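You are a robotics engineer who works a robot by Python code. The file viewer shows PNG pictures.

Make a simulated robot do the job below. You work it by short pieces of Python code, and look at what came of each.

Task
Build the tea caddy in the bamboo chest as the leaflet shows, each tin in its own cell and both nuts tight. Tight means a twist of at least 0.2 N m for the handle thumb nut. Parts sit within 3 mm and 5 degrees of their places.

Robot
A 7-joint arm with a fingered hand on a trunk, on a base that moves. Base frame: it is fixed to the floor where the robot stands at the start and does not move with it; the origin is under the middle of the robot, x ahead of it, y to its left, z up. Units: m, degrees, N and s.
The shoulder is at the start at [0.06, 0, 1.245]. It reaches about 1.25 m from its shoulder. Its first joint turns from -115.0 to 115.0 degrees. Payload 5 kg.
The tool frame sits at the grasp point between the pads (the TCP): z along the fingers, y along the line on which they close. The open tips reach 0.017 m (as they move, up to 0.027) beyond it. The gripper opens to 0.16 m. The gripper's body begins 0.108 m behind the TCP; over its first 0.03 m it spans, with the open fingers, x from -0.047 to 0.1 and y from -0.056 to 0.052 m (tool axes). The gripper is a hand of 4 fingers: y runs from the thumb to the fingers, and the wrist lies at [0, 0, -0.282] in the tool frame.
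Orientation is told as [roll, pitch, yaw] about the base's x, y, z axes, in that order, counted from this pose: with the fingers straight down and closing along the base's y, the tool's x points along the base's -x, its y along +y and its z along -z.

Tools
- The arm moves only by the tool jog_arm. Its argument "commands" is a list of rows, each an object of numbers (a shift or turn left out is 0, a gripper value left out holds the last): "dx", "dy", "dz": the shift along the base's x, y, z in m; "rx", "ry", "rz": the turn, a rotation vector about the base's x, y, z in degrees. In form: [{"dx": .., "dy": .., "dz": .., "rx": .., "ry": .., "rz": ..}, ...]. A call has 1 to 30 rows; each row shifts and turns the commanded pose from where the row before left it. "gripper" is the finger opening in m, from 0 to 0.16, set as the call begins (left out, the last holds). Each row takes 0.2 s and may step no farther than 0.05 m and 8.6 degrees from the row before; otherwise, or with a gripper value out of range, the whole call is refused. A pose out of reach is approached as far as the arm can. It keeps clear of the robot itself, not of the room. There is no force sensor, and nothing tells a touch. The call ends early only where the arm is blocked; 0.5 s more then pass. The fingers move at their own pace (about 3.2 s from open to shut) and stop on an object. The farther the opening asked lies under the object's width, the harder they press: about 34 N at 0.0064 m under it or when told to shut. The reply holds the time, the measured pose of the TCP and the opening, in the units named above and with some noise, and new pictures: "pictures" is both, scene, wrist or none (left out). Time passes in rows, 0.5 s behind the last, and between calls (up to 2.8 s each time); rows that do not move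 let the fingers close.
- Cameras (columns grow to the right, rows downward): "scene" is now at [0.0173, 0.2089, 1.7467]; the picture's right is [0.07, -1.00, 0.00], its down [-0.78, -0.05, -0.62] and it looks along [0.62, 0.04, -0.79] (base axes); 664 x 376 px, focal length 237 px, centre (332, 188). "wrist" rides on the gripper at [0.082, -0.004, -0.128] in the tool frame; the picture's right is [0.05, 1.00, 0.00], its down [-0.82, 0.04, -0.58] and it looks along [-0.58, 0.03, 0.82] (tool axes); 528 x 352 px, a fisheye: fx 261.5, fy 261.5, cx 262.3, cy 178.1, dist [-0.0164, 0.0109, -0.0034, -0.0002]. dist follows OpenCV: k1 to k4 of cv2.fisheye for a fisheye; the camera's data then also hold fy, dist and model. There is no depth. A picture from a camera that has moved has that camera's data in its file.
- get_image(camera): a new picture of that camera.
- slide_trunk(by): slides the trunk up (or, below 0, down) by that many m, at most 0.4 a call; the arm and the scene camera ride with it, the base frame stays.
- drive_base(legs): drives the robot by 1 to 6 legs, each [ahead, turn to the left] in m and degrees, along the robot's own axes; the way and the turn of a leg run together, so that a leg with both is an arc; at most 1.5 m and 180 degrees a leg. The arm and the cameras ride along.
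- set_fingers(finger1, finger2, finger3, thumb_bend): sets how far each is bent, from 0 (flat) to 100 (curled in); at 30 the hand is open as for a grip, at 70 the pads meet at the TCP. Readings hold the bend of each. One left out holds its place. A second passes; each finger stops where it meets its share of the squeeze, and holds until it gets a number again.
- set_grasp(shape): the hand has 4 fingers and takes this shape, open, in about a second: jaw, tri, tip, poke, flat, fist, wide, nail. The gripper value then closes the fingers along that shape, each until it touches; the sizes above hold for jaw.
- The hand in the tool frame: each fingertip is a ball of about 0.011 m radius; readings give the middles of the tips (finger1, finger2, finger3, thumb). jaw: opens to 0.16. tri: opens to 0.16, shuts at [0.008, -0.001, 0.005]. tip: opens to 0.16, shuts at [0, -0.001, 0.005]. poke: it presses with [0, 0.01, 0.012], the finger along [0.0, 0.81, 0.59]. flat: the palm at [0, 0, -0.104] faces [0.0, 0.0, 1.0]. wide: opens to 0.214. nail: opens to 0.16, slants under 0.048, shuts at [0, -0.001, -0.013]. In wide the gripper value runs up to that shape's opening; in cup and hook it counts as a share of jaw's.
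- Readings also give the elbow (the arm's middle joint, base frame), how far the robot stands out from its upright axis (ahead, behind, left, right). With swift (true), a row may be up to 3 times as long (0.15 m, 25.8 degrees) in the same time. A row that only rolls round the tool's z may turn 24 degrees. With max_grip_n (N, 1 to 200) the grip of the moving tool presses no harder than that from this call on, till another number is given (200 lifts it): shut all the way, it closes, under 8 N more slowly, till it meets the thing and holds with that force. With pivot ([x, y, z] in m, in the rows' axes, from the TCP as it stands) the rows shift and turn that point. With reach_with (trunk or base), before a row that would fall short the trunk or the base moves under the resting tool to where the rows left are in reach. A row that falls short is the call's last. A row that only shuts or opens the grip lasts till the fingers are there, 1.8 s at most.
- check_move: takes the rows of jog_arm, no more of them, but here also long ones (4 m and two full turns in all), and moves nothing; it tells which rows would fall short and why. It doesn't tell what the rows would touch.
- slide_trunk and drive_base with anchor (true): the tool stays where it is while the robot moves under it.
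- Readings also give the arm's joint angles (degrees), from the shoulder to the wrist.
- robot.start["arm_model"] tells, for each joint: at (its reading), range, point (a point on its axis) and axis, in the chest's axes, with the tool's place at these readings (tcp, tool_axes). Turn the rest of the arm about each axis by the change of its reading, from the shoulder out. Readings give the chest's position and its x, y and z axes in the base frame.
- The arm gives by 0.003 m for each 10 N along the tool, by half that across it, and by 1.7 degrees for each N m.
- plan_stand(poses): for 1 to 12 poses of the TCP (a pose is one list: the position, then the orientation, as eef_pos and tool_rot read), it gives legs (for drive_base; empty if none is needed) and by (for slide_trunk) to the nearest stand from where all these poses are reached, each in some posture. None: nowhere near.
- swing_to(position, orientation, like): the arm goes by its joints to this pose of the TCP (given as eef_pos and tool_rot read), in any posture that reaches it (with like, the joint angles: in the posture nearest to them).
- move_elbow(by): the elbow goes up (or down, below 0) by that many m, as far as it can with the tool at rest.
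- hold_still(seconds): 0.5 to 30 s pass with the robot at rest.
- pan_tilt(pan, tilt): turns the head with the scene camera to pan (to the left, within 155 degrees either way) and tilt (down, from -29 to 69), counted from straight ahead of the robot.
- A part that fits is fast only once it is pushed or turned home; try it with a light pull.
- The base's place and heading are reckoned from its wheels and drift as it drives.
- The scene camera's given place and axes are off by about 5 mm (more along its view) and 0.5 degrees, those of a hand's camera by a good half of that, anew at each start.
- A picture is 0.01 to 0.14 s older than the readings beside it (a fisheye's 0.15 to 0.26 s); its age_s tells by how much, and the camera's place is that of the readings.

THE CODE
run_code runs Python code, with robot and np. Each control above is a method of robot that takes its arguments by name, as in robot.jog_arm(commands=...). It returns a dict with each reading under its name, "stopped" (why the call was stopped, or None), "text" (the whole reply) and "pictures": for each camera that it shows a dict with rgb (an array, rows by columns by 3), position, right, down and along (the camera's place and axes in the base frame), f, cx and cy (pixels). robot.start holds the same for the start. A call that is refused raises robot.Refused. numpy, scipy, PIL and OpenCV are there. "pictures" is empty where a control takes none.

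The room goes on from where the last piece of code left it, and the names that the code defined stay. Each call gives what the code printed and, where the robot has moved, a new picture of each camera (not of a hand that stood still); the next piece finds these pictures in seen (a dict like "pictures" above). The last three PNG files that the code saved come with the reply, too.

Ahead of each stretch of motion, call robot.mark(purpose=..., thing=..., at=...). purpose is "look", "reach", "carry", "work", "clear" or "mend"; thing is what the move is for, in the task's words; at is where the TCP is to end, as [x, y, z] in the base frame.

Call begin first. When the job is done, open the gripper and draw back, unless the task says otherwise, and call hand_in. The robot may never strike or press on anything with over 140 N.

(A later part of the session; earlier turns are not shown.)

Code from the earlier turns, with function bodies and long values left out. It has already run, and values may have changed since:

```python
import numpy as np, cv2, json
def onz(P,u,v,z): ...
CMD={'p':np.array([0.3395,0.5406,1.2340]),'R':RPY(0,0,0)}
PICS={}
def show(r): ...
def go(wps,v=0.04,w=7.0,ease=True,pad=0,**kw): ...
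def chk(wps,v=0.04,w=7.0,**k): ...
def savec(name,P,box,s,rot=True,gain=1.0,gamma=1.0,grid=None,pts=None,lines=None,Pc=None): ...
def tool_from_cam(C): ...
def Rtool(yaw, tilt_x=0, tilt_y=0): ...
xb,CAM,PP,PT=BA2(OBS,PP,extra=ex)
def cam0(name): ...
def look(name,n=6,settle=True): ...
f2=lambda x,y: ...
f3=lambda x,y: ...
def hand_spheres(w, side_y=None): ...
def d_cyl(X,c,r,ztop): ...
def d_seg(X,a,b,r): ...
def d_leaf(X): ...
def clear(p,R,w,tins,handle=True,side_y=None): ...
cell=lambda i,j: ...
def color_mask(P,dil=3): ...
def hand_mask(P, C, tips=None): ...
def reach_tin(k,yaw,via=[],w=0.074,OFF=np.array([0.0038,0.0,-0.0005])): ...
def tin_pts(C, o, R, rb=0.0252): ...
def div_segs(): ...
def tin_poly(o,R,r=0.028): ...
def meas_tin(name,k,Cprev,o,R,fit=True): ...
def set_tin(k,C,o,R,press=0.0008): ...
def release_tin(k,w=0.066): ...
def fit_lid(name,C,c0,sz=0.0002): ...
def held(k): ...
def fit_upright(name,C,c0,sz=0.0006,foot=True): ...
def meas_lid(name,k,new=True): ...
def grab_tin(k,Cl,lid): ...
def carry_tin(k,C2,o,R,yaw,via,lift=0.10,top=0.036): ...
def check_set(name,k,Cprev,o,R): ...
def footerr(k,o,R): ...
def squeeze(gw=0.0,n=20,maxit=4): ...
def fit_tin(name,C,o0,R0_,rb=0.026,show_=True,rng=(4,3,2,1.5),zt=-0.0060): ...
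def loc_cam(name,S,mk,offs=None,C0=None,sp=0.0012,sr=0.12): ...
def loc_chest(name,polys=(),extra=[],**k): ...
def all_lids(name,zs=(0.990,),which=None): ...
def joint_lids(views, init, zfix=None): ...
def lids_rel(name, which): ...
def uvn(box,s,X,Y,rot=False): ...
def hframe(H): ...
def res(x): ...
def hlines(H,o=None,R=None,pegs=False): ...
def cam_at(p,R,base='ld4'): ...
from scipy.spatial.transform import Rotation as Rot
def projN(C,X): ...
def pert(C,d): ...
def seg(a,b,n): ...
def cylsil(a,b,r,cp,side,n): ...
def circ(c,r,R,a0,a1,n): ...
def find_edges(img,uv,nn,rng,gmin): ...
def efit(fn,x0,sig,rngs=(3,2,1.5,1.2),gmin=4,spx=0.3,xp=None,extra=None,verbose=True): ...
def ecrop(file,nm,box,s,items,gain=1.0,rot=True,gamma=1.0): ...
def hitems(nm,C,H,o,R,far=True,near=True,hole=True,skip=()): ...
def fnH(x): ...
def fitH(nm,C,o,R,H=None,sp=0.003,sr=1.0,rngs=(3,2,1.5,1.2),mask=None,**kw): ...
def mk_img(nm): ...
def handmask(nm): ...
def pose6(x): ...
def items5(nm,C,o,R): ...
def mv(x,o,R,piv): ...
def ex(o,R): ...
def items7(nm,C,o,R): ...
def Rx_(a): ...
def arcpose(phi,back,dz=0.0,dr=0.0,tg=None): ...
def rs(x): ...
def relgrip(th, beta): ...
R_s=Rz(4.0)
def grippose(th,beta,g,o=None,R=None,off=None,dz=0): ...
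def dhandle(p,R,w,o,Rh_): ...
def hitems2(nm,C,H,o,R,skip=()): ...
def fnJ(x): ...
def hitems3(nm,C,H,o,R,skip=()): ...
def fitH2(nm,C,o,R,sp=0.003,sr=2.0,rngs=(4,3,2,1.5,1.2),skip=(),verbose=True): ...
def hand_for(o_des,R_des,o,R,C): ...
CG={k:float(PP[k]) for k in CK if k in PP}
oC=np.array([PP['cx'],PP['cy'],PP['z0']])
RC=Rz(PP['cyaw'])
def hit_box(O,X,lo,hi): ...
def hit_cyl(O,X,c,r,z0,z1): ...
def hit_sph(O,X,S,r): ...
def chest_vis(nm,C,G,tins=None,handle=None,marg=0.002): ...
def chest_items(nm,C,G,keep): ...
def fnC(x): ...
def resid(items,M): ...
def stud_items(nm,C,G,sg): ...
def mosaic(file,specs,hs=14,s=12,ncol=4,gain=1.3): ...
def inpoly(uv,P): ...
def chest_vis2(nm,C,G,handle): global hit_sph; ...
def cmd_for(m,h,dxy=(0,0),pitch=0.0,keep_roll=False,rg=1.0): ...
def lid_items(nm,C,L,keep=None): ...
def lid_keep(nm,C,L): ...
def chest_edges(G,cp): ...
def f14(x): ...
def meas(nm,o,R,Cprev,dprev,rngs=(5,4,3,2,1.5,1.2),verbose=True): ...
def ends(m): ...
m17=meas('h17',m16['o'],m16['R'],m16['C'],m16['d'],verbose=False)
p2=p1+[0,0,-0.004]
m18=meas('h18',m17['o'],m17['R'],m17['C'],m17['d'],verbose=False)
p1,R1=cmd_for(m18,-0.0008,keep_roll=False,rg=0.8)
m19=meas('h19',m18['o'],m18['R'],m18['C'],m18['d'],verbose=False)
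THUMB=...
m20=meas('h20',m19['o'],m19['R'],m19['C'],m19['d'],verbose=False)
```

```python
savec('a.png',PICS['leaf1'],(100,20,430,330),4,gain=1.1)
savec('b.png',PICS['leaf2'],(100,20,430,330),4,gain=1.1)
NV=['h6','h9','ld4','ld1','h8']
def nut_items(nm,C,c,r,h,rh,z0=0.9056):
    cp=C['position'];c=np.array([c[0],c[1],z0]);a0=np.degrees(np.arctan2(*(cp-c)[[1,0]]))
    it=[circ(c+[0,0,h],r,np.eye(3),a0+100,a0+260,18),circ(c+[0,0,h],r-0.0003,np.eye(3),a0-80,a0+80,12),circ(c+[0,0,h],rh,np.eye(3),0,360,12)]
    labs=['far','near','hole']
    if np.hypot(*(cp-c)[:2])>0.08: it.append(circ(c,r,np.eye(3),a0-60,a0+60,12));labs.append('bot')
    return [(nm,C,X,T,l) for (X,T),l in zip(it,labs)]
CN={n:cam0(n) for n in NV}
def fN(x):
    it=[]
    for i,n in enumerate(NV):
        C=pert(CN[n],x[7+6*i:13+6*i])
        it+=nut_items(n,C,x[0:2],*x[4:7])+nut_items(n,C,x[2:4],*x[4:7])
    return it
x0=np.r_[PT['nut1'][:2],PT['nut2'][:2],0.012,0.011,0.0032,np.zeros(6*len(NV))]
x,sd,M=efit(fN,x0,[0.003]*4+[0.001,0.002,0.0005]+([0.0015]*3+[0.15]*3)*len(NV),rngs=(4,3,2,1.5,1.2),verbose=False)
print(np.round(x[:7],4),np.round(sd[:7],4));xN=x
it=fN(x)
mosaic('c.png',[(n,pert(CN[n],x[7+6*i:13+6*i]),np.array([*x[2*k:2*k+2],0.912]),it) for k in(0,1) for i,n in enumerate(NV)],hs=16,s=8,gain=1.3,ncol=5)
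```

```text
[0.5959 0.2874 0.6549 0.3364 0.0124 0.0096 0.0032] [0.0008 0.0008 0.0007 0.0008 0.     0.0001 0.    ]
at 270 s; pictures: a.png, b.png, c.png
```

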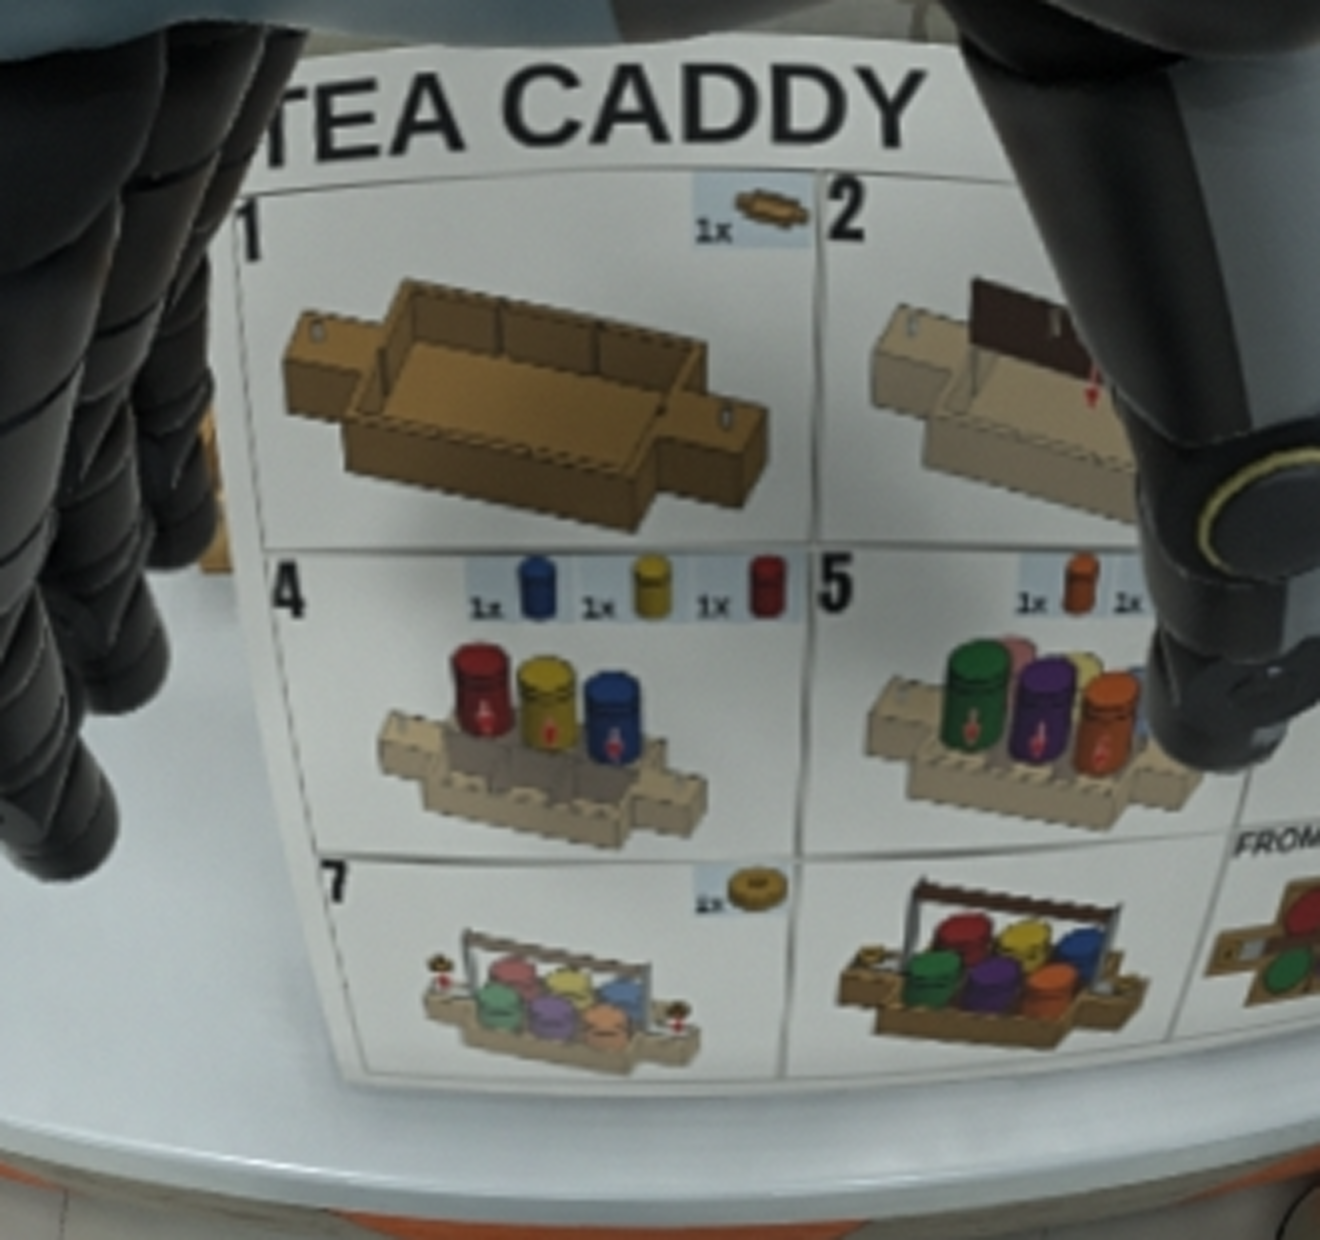

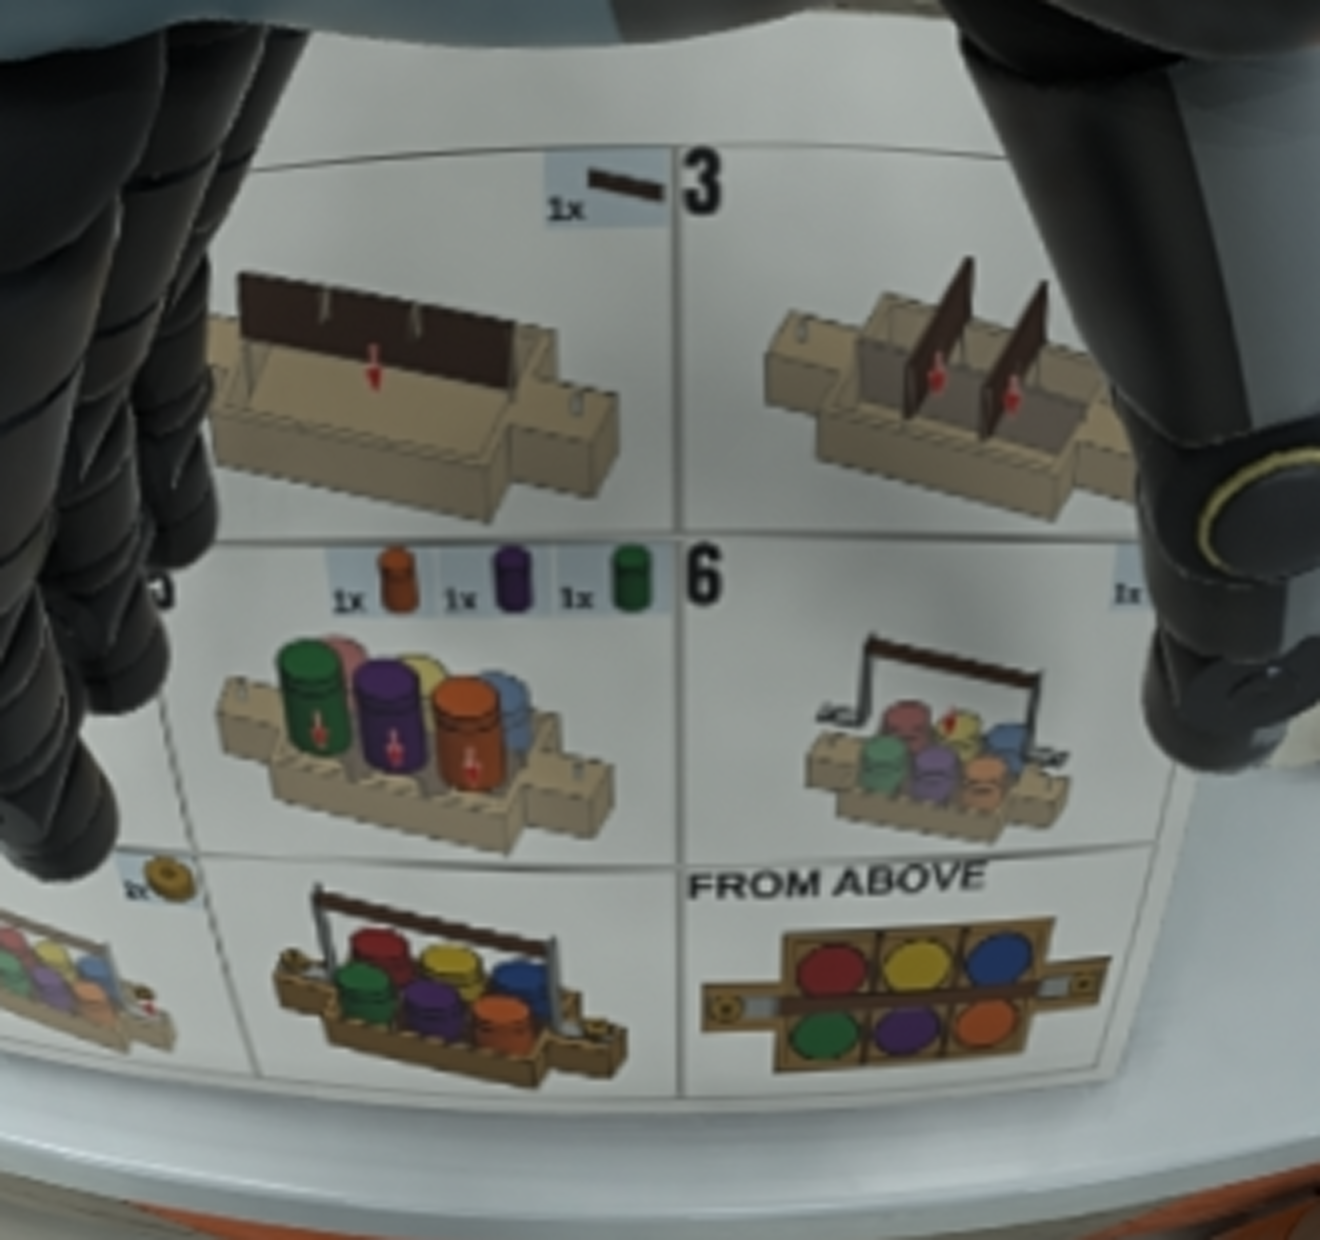

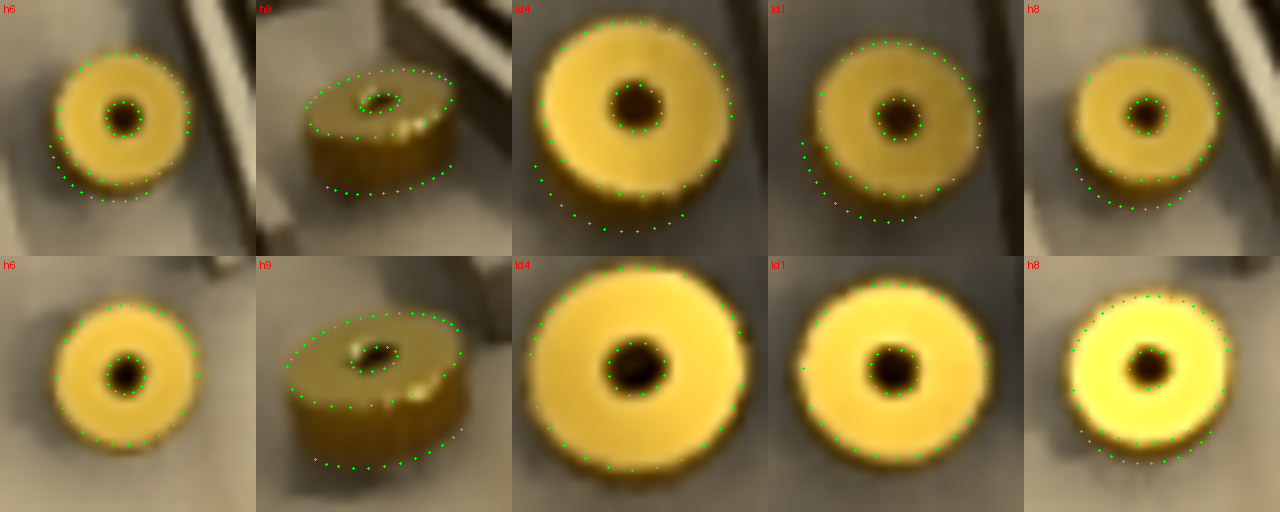

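```python
NUT={'nut1':np.array([0.5959,0.2874]),'nut2':np.array([0.6549,0.3364])};NR,NH=0.0126,0.0098;ZF=0.9056
Rn=Rtool(8,0,-20)
print(np.round(Rn,3))
p0=CMD['p'].copy();R0_=CMD['R'].copy()
up=R_s@np.array([-np.sin(np.radians(14)),0,np.cos(np.radians(14))])
phov=np.array([*NUT['nut2'],ZF+0.012])-Rn@np.array([0,0,0.005])-[0.004,0.0005,0]-Rn[:,2]*0.0+[0,0,0.055]
from scipy.spatial.transform import Slerp
sl=Slerp([0,1],Rot.from_matrix([R0_,Rn]))
wps=[(p0+0.045*up,R0_),(p0+0.075*up+[0.005,0.04,0],sl(0.06).as_matrix()),(np.array([0.675,0.17,1.135]),sl(0.42).as_matrix()),(np.array([0.655,0.29,1.06]),sl(0.85).as_matrix()),(phov,Rn)]
oHc,RHc=oC+[0,0,CG['bz']],RC
prev=(p0,R0_)
for p,R in wps:
    s2=Slerp([0,1],Rot.from_matrix([prev[1],R]))
    for f in(0.25,0.5,0.75,1):
        pp=prev[0]+f*(p-prev[0])+[0.005,-0.001,0];RR=s2(f).as_matrix()
        print(np.round(pp,3),dhandle(pp,RR,0.044,oHc,RHc),clear(pp,RR,0.044,{},False))
    prev=(p,R)
chk(wps)
```

```text
[[-0.931 -0.139  0.339]
 [-0.131  0.99   0.048]
 [-0.342  0.    -0.94 ]]
[0.701 0.008 1.078] (np.float64(11.3), np.float64(57.7)) (36, 'leaf')
[0.698 0.007 1.089] (np.float64(15.1), np.float64(64.7)) (35, 'leaf')
[0.695 0.007 1.1  ] (np.float64(19.0), np.float64(70.1)) (36, 'leaf')
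[0.693 0.007 1.111] (np.float64(25.1), np.float64(75.8)) (39, 'leaf')
[0.692 0.017 1.118] (np.float64(32.0), np.float64(73.7)) (44, 'leaf')
[0.691 0.027 1.125] (np.float64(38.9), np.float64(68.6)) (46, 'leaf')
[0.691 0.037 1.132] (np.float64(44.2), np.float64(64.9)) (47, 'leaf')
[0.69  0.046 1.14 ] (np.float64(49.8), np.float64(62.7)) (50, 'leaf')
[0.688 0.077 1.138] (np.float64(47.7), np.float64(47.4)) (63, 'leaf')
[0.685 0.108 1.137] (np.float64(45.6), np.float64(40.5)) (81, 'leaf')
[0.683 0.138 1.136] (np.float64(48.3), np.float64(44.3)) (101, 'leaf')
[0.68  0.169 1.135] (np.float64(59.8), np.float64(58.3)) (128, 'leaf')
[0.675 0.199 1.116] (np.float64(69.2), np.float64(68.9)) (151, 'leaf')
[0.67  0.229 1.098] (np.float64(81.2), np.float64(80.4)) (179, 'leaf')
[0.665 0.259 1.079] (np.float64(93.8), np.float64(94.3)) (210, 'leaf')
[0.66  0.289 1.06 ] (np.float64(113.6), np.float64(116.7)) (240, 'leaf')
[0.659 0.3   1.039] (np.float64(120.4), np.float64(125.2)) (250, 'leaf')
[0.657 0.312 1.019] (np.float64(130.3), np.float64(136.3)) (263, 'leaf')
[0.656 0.323 0.998] (np.float64(142.8), np.float64(148.2)) (276, 'leaf')
[0.654 0.335 0.977] (np.float64(157.5), np.float64(160.3)) (291, 'leaf')
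10 every row is in reach
fingertips at the last pose, as now bent (base frame): [[0.619, 0.367, 0.961], [0.646, 0.37, 0.973], [0.674, 0.374, 0.983], [0.655, 0.304, 0.975]]
at 270 s; pictures: scene, wrist
```

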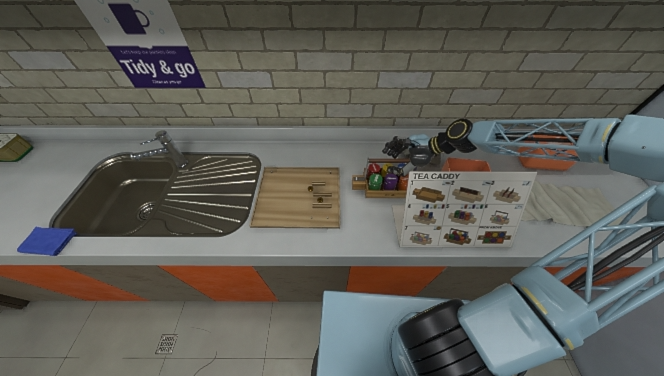

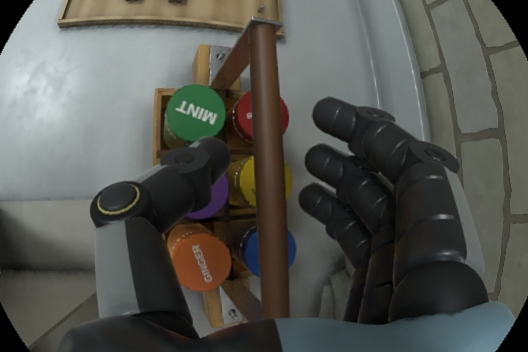

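```python
robot.mark(purpose='clear',thing='handle',at=wps[1][0].tolist())
wps[-1]=(phov+[0,0,0.015],Rn)
robot.mark(purpose='reach',thing='first thumb nut',at=(phov-[0,0,0.055]).tolist())
r=go(wps,v=0.03,w=7)
r=robot.set_grasp(shape='tip');show(r)
print(r['text'][:420])
look('n1')
```

```text
t 274.7 pos [0.6482, 0.3381, 0.9937] rot [0.0, -20.2, 8.2] w 0.0439 | err mm [-1.   2.4  1.4] | q [-2.3, 41.5, 39.4, 115.0, -75.9, 33.2, -1.4] | stopped None
t 275.6 pos [0.6482, 0.3381, 0.9937] rot [0.0, -20.2, 8.1] w 0.16 | err mm [-1.   2.4  1.4] | q [-2.2, 41.5, 39.4, 115.0, -75.9, 33.2, -1.4] | stopped None
time: 275.6
eef_pos: [0.6482, 0.3381, 0.9937]
tool_rot: [0.0, -20.2, 8.1]
width: 0.16
shape: tip
bend: [3.0, 30.0, 3.0, 31.0]
fingertips: [[0.0296, 0.1216, -0.0117], [-0.0004, 0.09, 0.0064], [-0.0299, 0.1219, -0.0118], [0.0001, -0.0879, 0.0063]]
joint angles: [-2.2, 41.5, 39.4, 115.0, -75.9, 33.2, -1.4]
elbow: [0.4132, 0.0412, 1.5943]
trunk travel left (down, up): [-0.6, 0.39]
robot x, y, heading: [0.0024, -0.0001, -
at 276 s; pictures: scene, wrist
```

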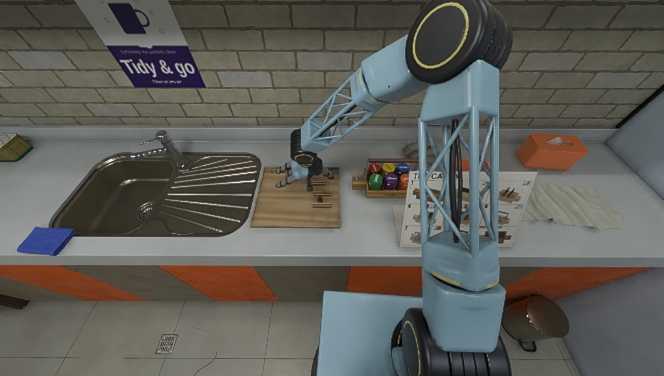

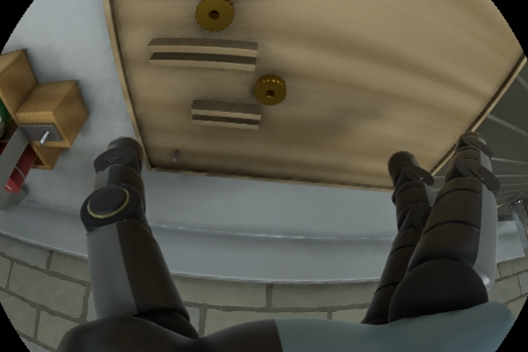

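```python
def fit_nut(nm,C,c0,z0=ZF,zs=0.0008,rngs=(6,4,3,2,1.5,1.2),mask=None,verbose=True):
    def it0(x): return nut_items(nm,C,x[:2],NR,NH,0.0032,z0=x[2])
    x0=np.r_[c0[:2],z0];keep=None
    if mask is not None: keep=[~mask(projN(C,X)) for _,_,X,_,_ in it0(x0)]
    f=it0 if keep is None else (lambda x:[(a,b,X[k],T[k],l) for (a,b,X,T,l),k in zip(it0(x),keep) if k.any()])
    x,sd,M=efit(f,x0,[0.003,0.003,zs],rngs=rngs,verbose=verbose)
    return x,f(x)
Cn=cam0('n1');pt,Rt=tool_from_cam(Cn);print('true-cmd',pt-CMD['p'])
xa,ita=fit_nut('n1',Cn,NUT['nut2']);print(xa,NUT['nut2'])
ecrop('a.png','n1',(140,0,310,140),7,ita,gain=1.5)
for lab,uv in dict(a=(257,43),b=(255,69),c=(260,103),d=(260,127)).items(): print(lab,onz(Cn,*uv,ZF+0.006))
```

```text
true-cmd [ 0.0041  0.0011 -0.0007]
n1/far 18/18 0.07~0.13 | n1/near 8/12 0.59~0.65 | n1/hole 12/12 -0.30~0.41 | n1/bot 12/12 0.10~0.14
[0.6604 0.3377 0.9045] [0.6549 0.3364]
a [0.6195 0.32   0.9116]
b [0.6419 0.3224 0.9116]
c [0.6745 0.3322 0.9116]
d [0.7025 0.3372 0.9116]
at 276 s; pictures: a.png
```

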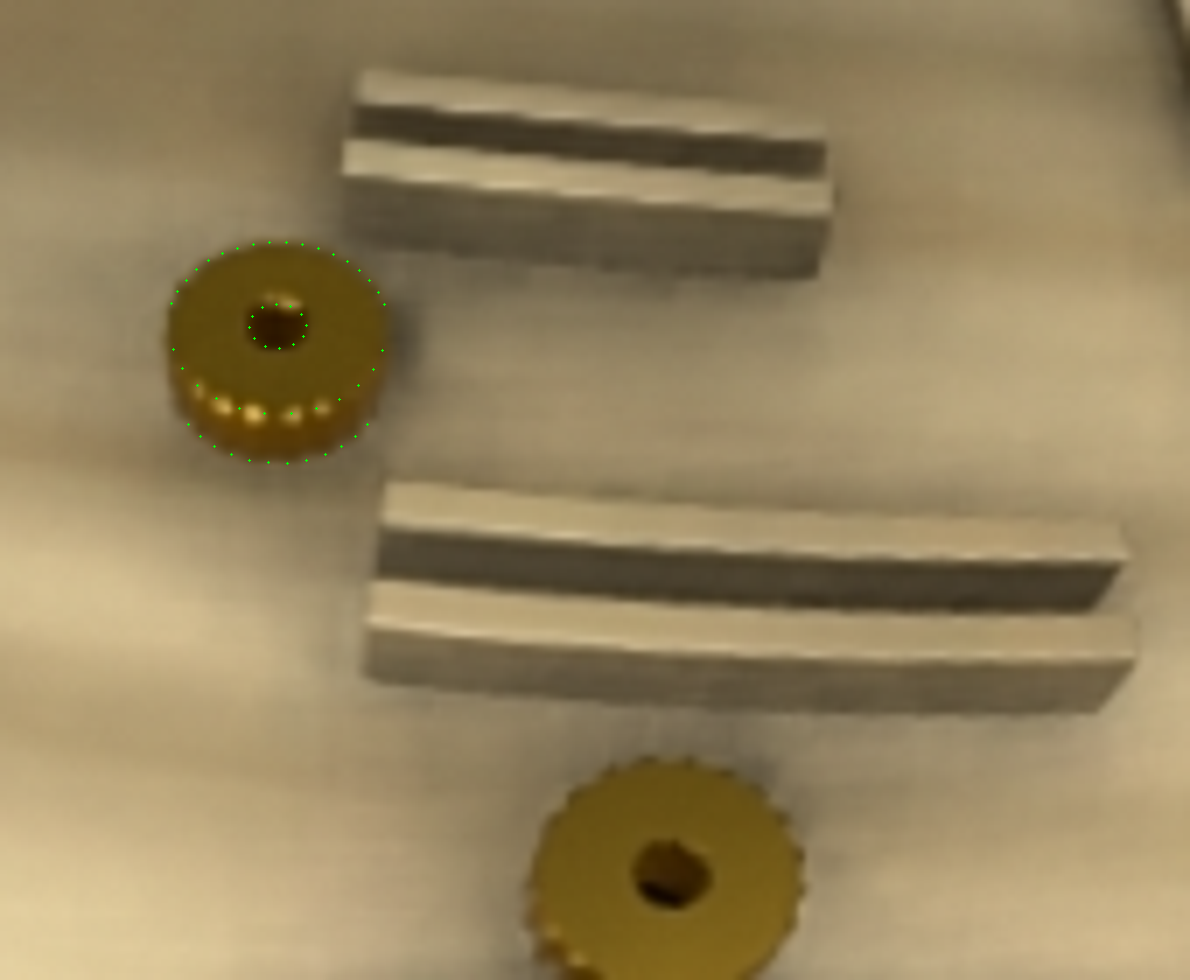

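```python
Rn=Rtool(3,0,-20)
PINt=np.array([0,-0.001,0.005])
pfin=np.array([0.659,0.3375,ZF+0.012])-Rn@PINt-[0.0041,0.0011,-0.0007]
r=go([(pfin+[0,0,0.016],Rn)],v=0.006,gripper=0.036,max_grip_n=10)
r=squeeze(0.036,3)
look('n2');Cn=cam0('n2');pt,Rt=tool_from_cam(Cn);print('true-cmd',pt-CMD['p'])
xa,ita=fit_nut('n2',Cn,[0.659,0.3375]);print(xa)
ecrop('a.png','n2',(170,50,360,200),6,ita,gain=1.5)
```

```text
t 278.6 pos [0.6526, 0.3387, 0.9407] rot [-0.1, -19.9, 2.9] w 0.0408 | err mm [-0.5  1.4  1.7] | q [-6.5, 46.1, 34.9, 113.4, -81.5, 33.2, 9.2] | stopped None
t 280.3 pos [0.6526, 0.3389, 0.9408] rot [-0.1, -19.9, 2.9] w 0.0362 | err mm [-0.5  1.6  1.8] | q [-6.5, 46.1, 34.9, 113.4, -81.5, 33.1, 9.2] | stopped None
[[0.0301, 0.1212, -0.0107], [0.0002, 0.0281, 0.0052], [-0.0305, 0.1243, -0.0151], [0.0002, -0.0308, 0.0043]]
true-cmd [0.0029 0.0009 0.0009]
n2/far 18/18 -0.17~0.21 | n2/near 10/12 -0.66~0.88 | n2/hole 12/12 -0.07~0.24 | n2/bot 12/12 0.04~0.14
[0.6591 0.3371 0.9066]
at 281 s; pictures: scene, wrist, a.png
```

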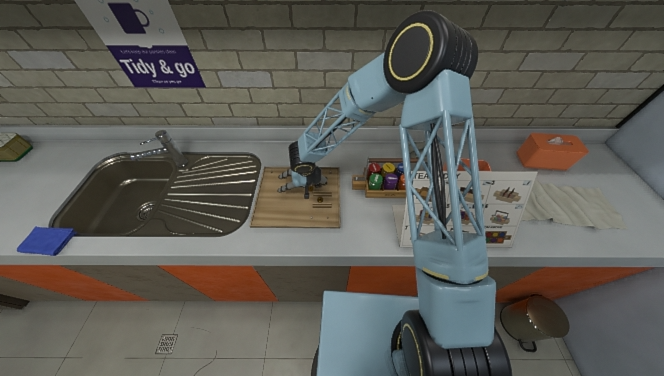

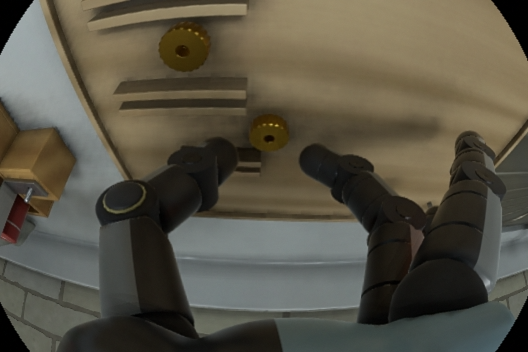

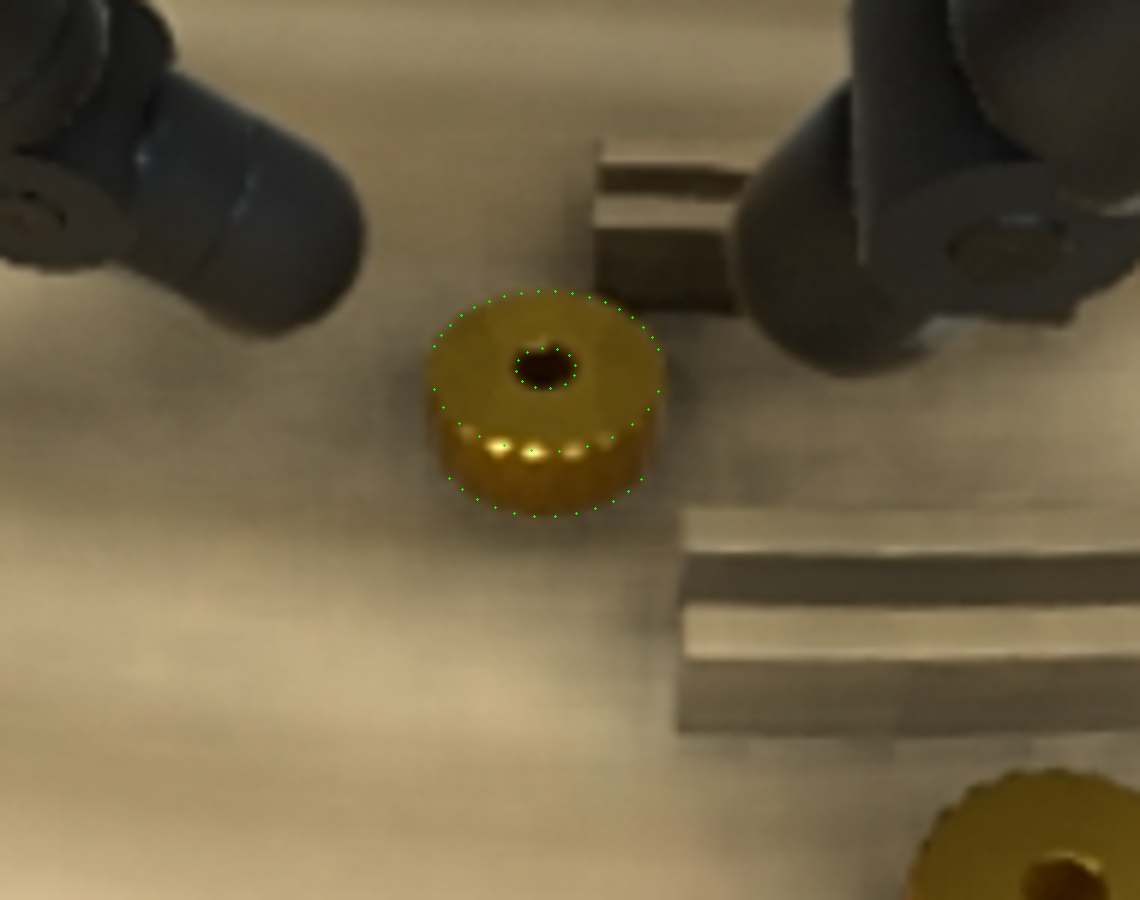

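```python
tips=np.array(PICS['n2']['reading']['fingertips']);mid=np.array([0,-0.0003,0.005])
cur=pt+Rt@mid
des=np.array([0.6597,0.3371,ZF+0.012-0.0003])
d=des-cur;print(d)
r=go([(CMD['p']+d,None)],v=0.004)
look('n3');Cn=cam0('n3');pt,Rt=tool_from_cam(Cn);print('true-cmd',pt-CMD['p'])
def tipmask(nm):
    rd=PICS[nm]['reading'];C=cam0(nm);pt,Rt=tool_from_cam(C)
    tp=np.array(rd['fingertips'])[[1,3]];W=pt+tp@Rt.T;uv0=projN(C,W);rad=np.array([0.0105,0.0126])/np.linalg.norm(W-C['position'],axis=1)*261.5+2
    def m(uv):
        out=np.zeros(len(uv),bool)
        for i in range(2):
            for k in np.linspace(0,1,5): out|=np.linalg.norm(uv-(uv0[i]+k*np.array([(1-2*i)*25,14])),axis=1)<rad[i]
        return out
    return m
xa,ita=fit_nut('n3',Cn,[0.6597,0.3371],mask=tipmask('n3'));print(xa,'pinch',pt+Rt@mid)
ecrop('a.png','n3',(190,90,340,210),7,ita,gain=1.5)
```

```text
[ 0.0019 -0.0009 -0.0179]
t 282.0 pos [0.6531, 0.3385, 0.9277] rot [-0.3, -20.1, 3.2] w 0.0367 | err mm [-2.   2.1  6.6] | q [-7.0, 47.4, 34.2, 113.1, -83.6, 33.1, 11.0] | stopped None
true-cmd [0.0029 0.0021 0.0051]
n3/far 18/18 -0.02~0.37 | n3/near 12/12 -0.94~0.71 | n3/hole 12/12 -0.15~0.37 | n3/bot 12/12 0.17~0.32
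[0.6598 0.338  0.906 ] pinch [0.6597 0.3383 0.9215]
at 283 s; pictures: scene, wrist, a.png
```

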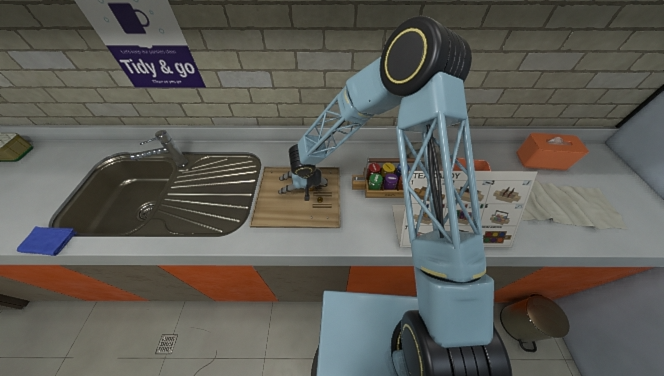

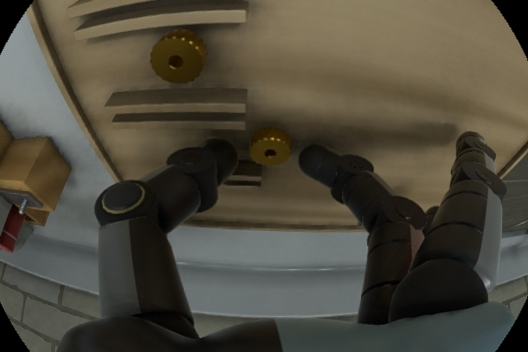

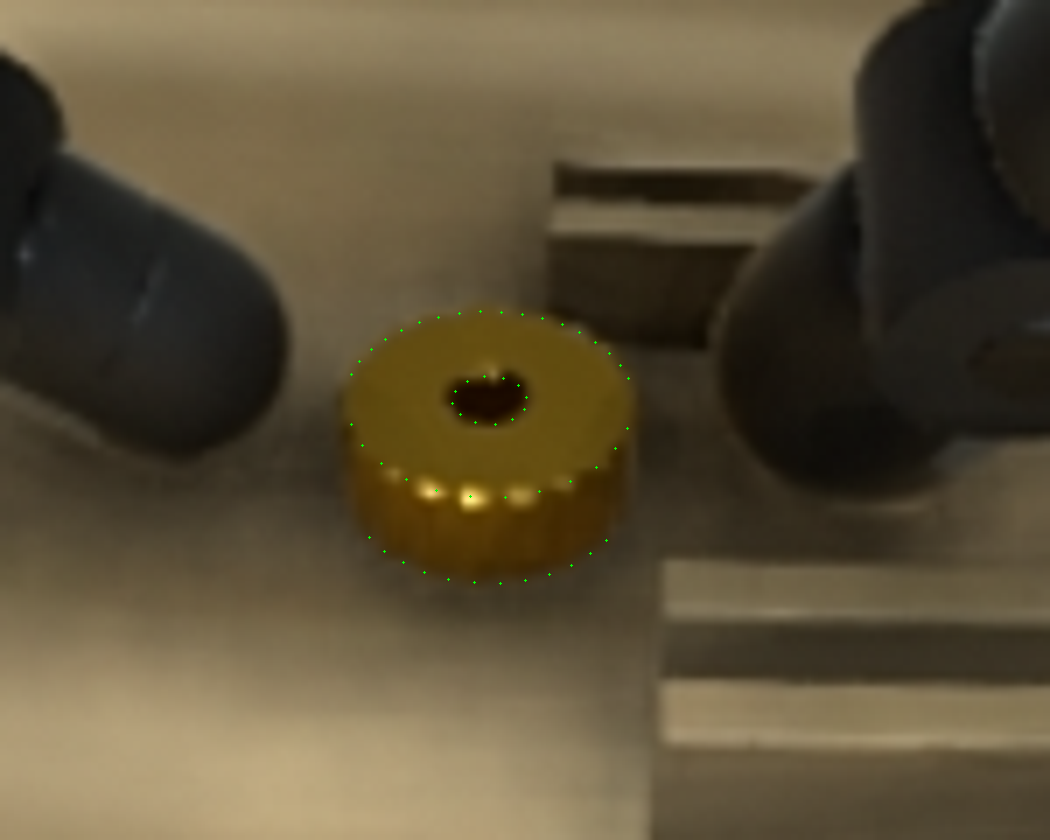

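```python
print(PICS['n3']['reading']['fingertips'])
for nm in('n1','n2','n3'):
    C=cam0(nm);m=tipmask(nm)
    xa,_=fit_nut(nm,C,[0.6597,0.3371],z0=0.906,zs=1e-5,mask=m,verbose=False)
    xb,itb=fit_nut(nm,C,[0.598,0.2885],z0=0.906,zs=1e-5,rngs=(8,6,4,3,2,1.5),verbose=False)
    dd=np.linalg.norm(xa[:2]-xb[:2]);D0=np.linalg.norm(NUT['nut1']-NUT['nut2']);hc=C['position'][2]-0.906-NH
    k=D0/dd;cp=C['position'][:2]
    print(nm,xa,xb,round(dd,4),round(D0,4),'floor z',round(C['position'][2]-hc*k-NH,4),cp+(xa[:2]-cp)*k,cp+(xb[:2]-cp)*k)
ecrop('a.png','n3',(140,20,500,230),4,itb,gain=1.7)
```

```text
[[0.0301, 0.1233, -0.0145], [0.0002, 0.0281, 0.0052], [-0.0305, 0.1243, -0.0151], [0.0002, -0.0308, 0.0043]]
n1 [0.6593 0.3374 0.906 ] [0.6002 0.2883 0.906 ] 0.0769 0.0767 floor z 0.9064 [0.659  0.3374] [0.6    0.2884]
n2 [0.6597 0.3372 0.906 ] [0.5996 0.2872 0.906 ] 0.0781 0.0767 floor z 0.9082 [0.6574 0.3369] [0.5984 0.2879]
n3 [0.6598 0.338  0.906 ] [0.6    0.2882 0.906 ] 0.0778 0.0767 floor z 0.9075 [0.658  0.3378] [0.5991 0.2887]
at 283 s; pictures: a.png
```

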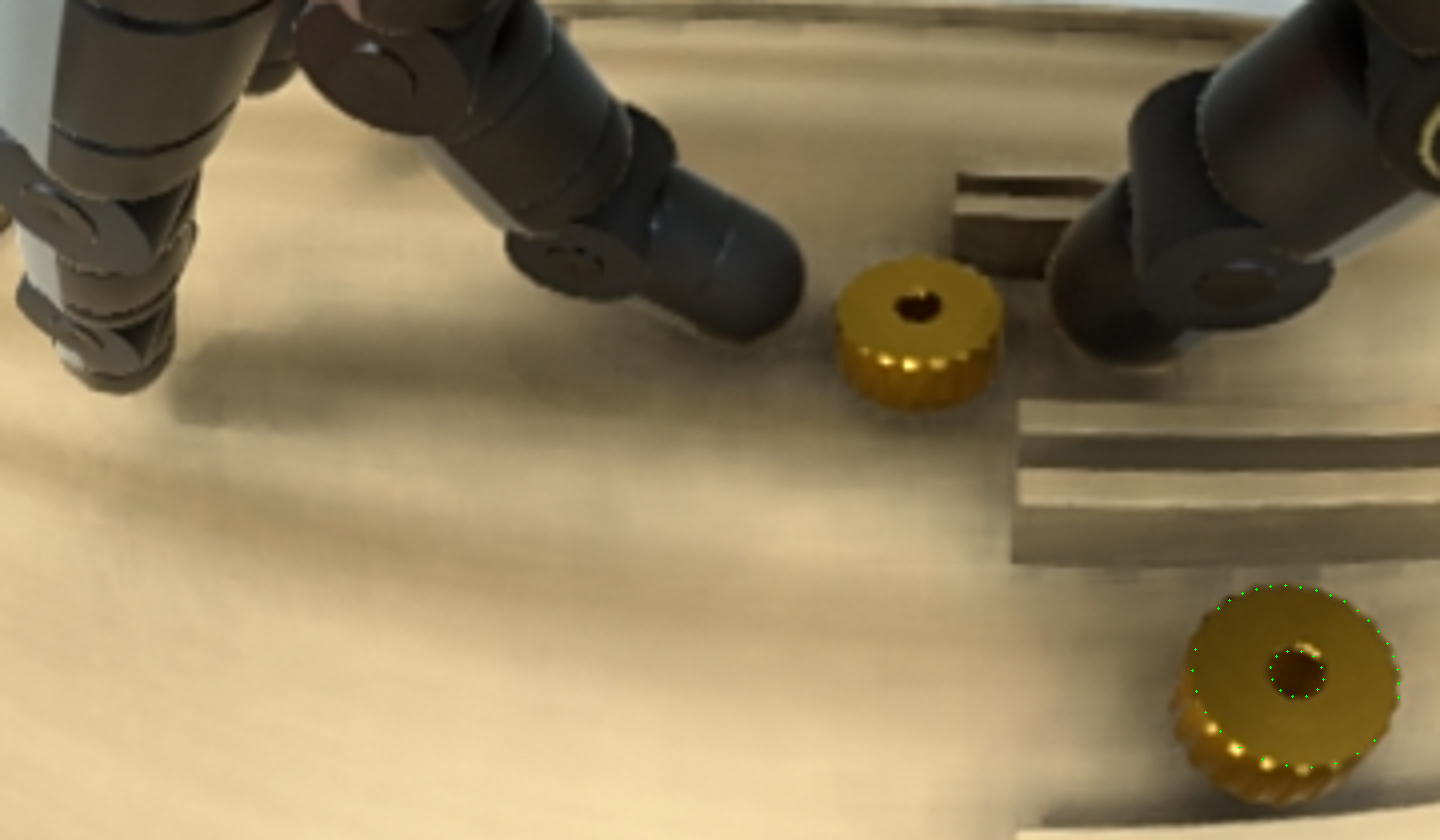

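```python
p=CMD['p']+[-0.0042,0.0003,0.0050]
r=go([(CMD['p']+[-0.0015,0,0.0052],None),(p+[0,0,0.0002],None),(p+[0,0,-0.0006],None)],v=0.003,ease=False)
look('n4');Cn=cam0('n4');pt,Rt=tool_from_cam(Cn)
xa,ita=fit_nut('n4',Cn,[0.658,0.3378],z0=0.9075,zs=1e-5,mask=tipmask('n4'));print(xa,'pinch',pt+Rt@mid)
ecrop('a.png','n4',(190,90,340,210),7,ita,gain=1.5)
```

```text
t 283.6 pos [0.6507, 0.3385, 0.9292] rot [-0.1, -20.0, 3.1] w 0.0363 | err mm [-0.2  1.8  3.7] | q [-7.2, 47.2, 34.1, 113.5, -83.8, 32.9, 11.4] | stopped None
n4/far 18/18 0.03~0.31 | n4/near 11/12 -0.15~0.68 | n4/hole 12/12 -0.15~0.30 | n4/bot 12/12 0.09~0.13
[0.6594 0.3373 0.9075] pinch [0.6562 0.3382 0.9233]
at 284 s; pictures: scene, wrist, a.png
```

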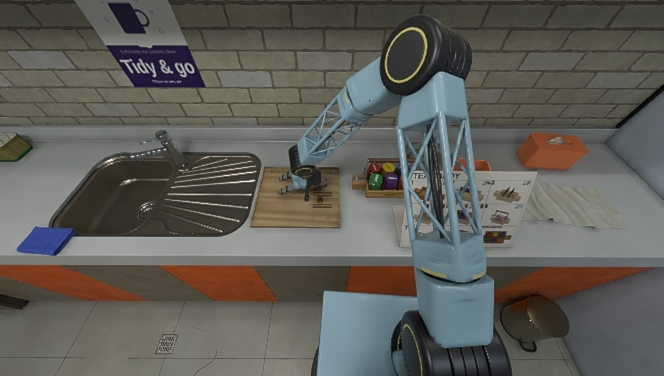

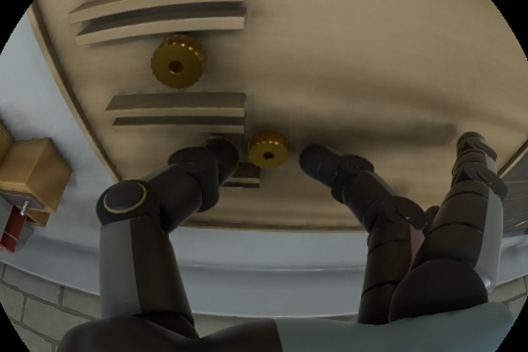

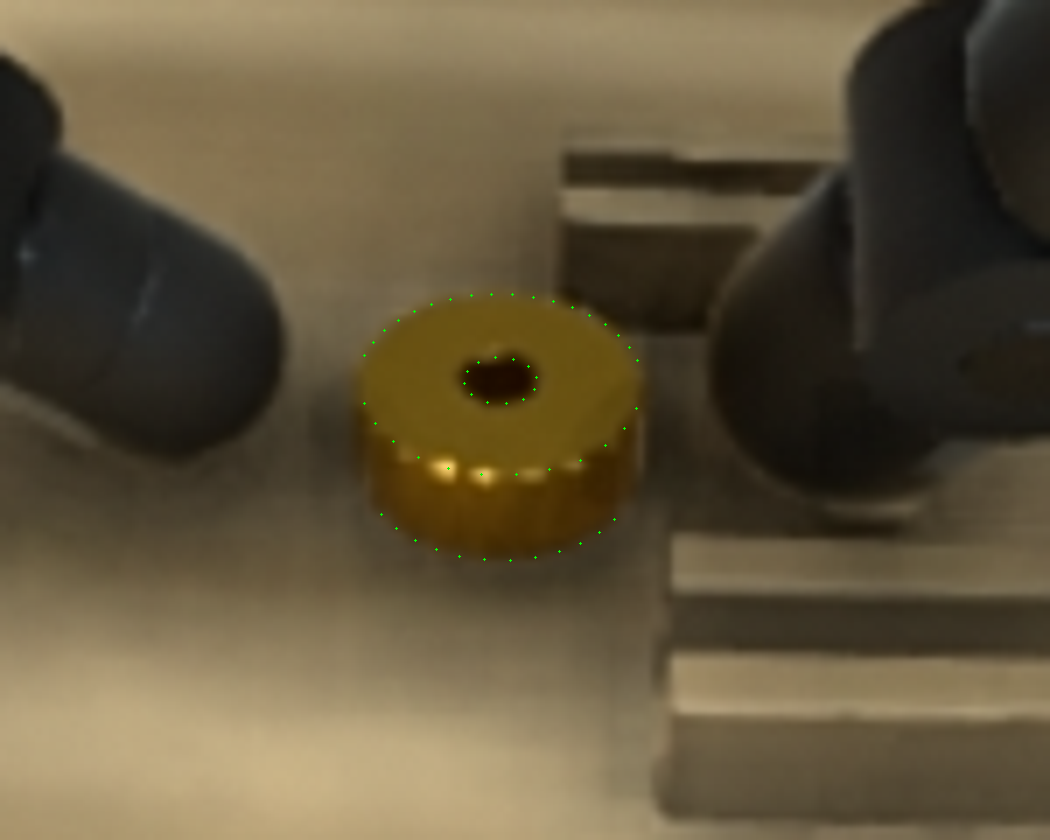

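```python
r=go([(CMD['p']+[0,0,0.0008],None)],v=0.003,ease=False,gripper=0.0,max_grip_n=10)
r=squeeze(0.0,4)
look('n5');Cn=cam0('n5');pt,Rt=tool_from_cam(Cn)
xa,ita=fit_nut('n5',Cn,[0.6594,0.3373],z0=0.9075,zs=1e-5,mask=tipmask('n5'));print(xa,'pinch',pt+Rt@mid)
ecrop('a.png','n5',(190,90,340,210),7,ita,gain=1.5)
```

```text
t 285.6 pos [0.6507, 0.3381, 0.9294] rot [-0.1, -19.9, 3.1] w 0.0208 | err mm [-0.2  1.4  3.1] | q [-7.1, 47.1, 34.2, 113.5, -83.6, 32.9, 11.3] | stopped None
t 286.8 pos [0.6496, 0.3401, 0.9281] rot [0.0, -19.9, 3.0] w 0.0195 | err mm [-1.3  3.4  1.8] | q [-7.0, 47.1, 34.2, 113.6, -83.6, 32.7, 11.3] | stopped None
[[0.0298, 0.1022, 0.0011], [-0.0003, 0.0212, 0.0056], [-0.0303, 0.1018, 0.0017], [-0.0001, -0.0226, 0.0043]]
n5/far 12/12 0.12~0.29 | n5/near 9/10 -0.19~0.78 | n5/hole 12/12 0.09~0.24 | n5/bot 12/12 0.25~0.23
[0.6589 0.337  0.9075] pinch [0.6561 0.338  0.9234]
at 287 s; pictures: scene, wrist, a.png
```

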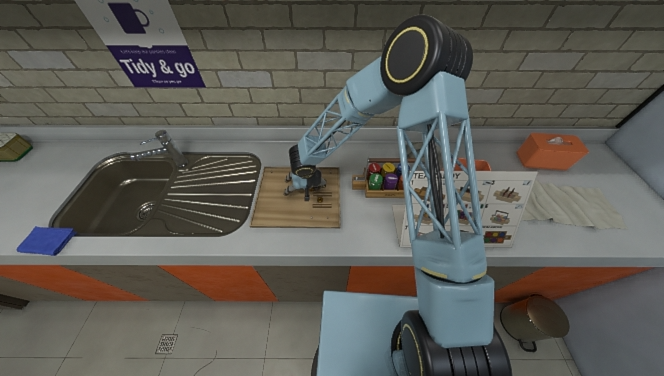

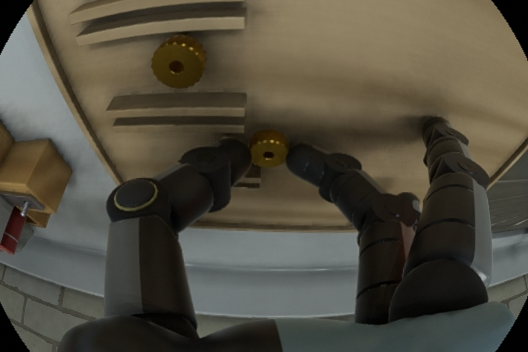

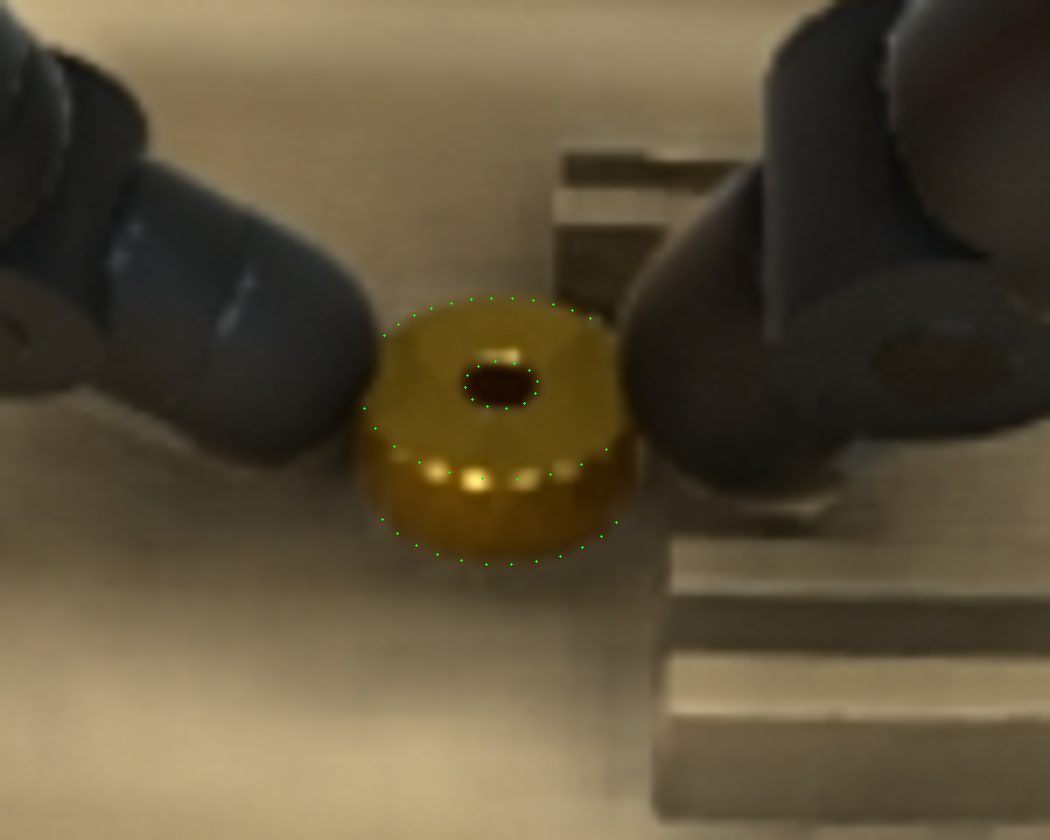

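```python
ecrop('b.png','n5',(380,95,480,175),9,[],gain=1.8)
robot.mark(purpose='carry',thing='first thumb nut',at=(oC+RC@np.array([0,CG['sd'],CG['bz']+0.035])).tolist())
r=go([(CMD['p']+[0,0,0.016],None)],v=0.004)
look('n6');Cn=cam0('n6');pt,Rt=tool_from_cam(Cn)
print(PICS['n6']['reading']['fingertips'])
ecrop('a.png','n6',(190,90,340,210),7,[],gain=1.5)
```

```text
t 289.0 pos [0.6509, 0.3402, 0.9424] rot [-0.2, -19.9, 3.0] w 0.0001 | err mm [0.  3.5 0.1] | q [-6.5, 45.8, 35.1, 113.6, -81.3, 33.2, 9.1] | stopped None
[[0.0293, 0.119, -0.0093], [-0.0002, 0.0081, 0.0072], [-0.0301, 0.1192, -0.0104], [0.0003, -0.0115, 0.0048]]
at 290 s; pictures: scene, wrist, b.png, a.png
```

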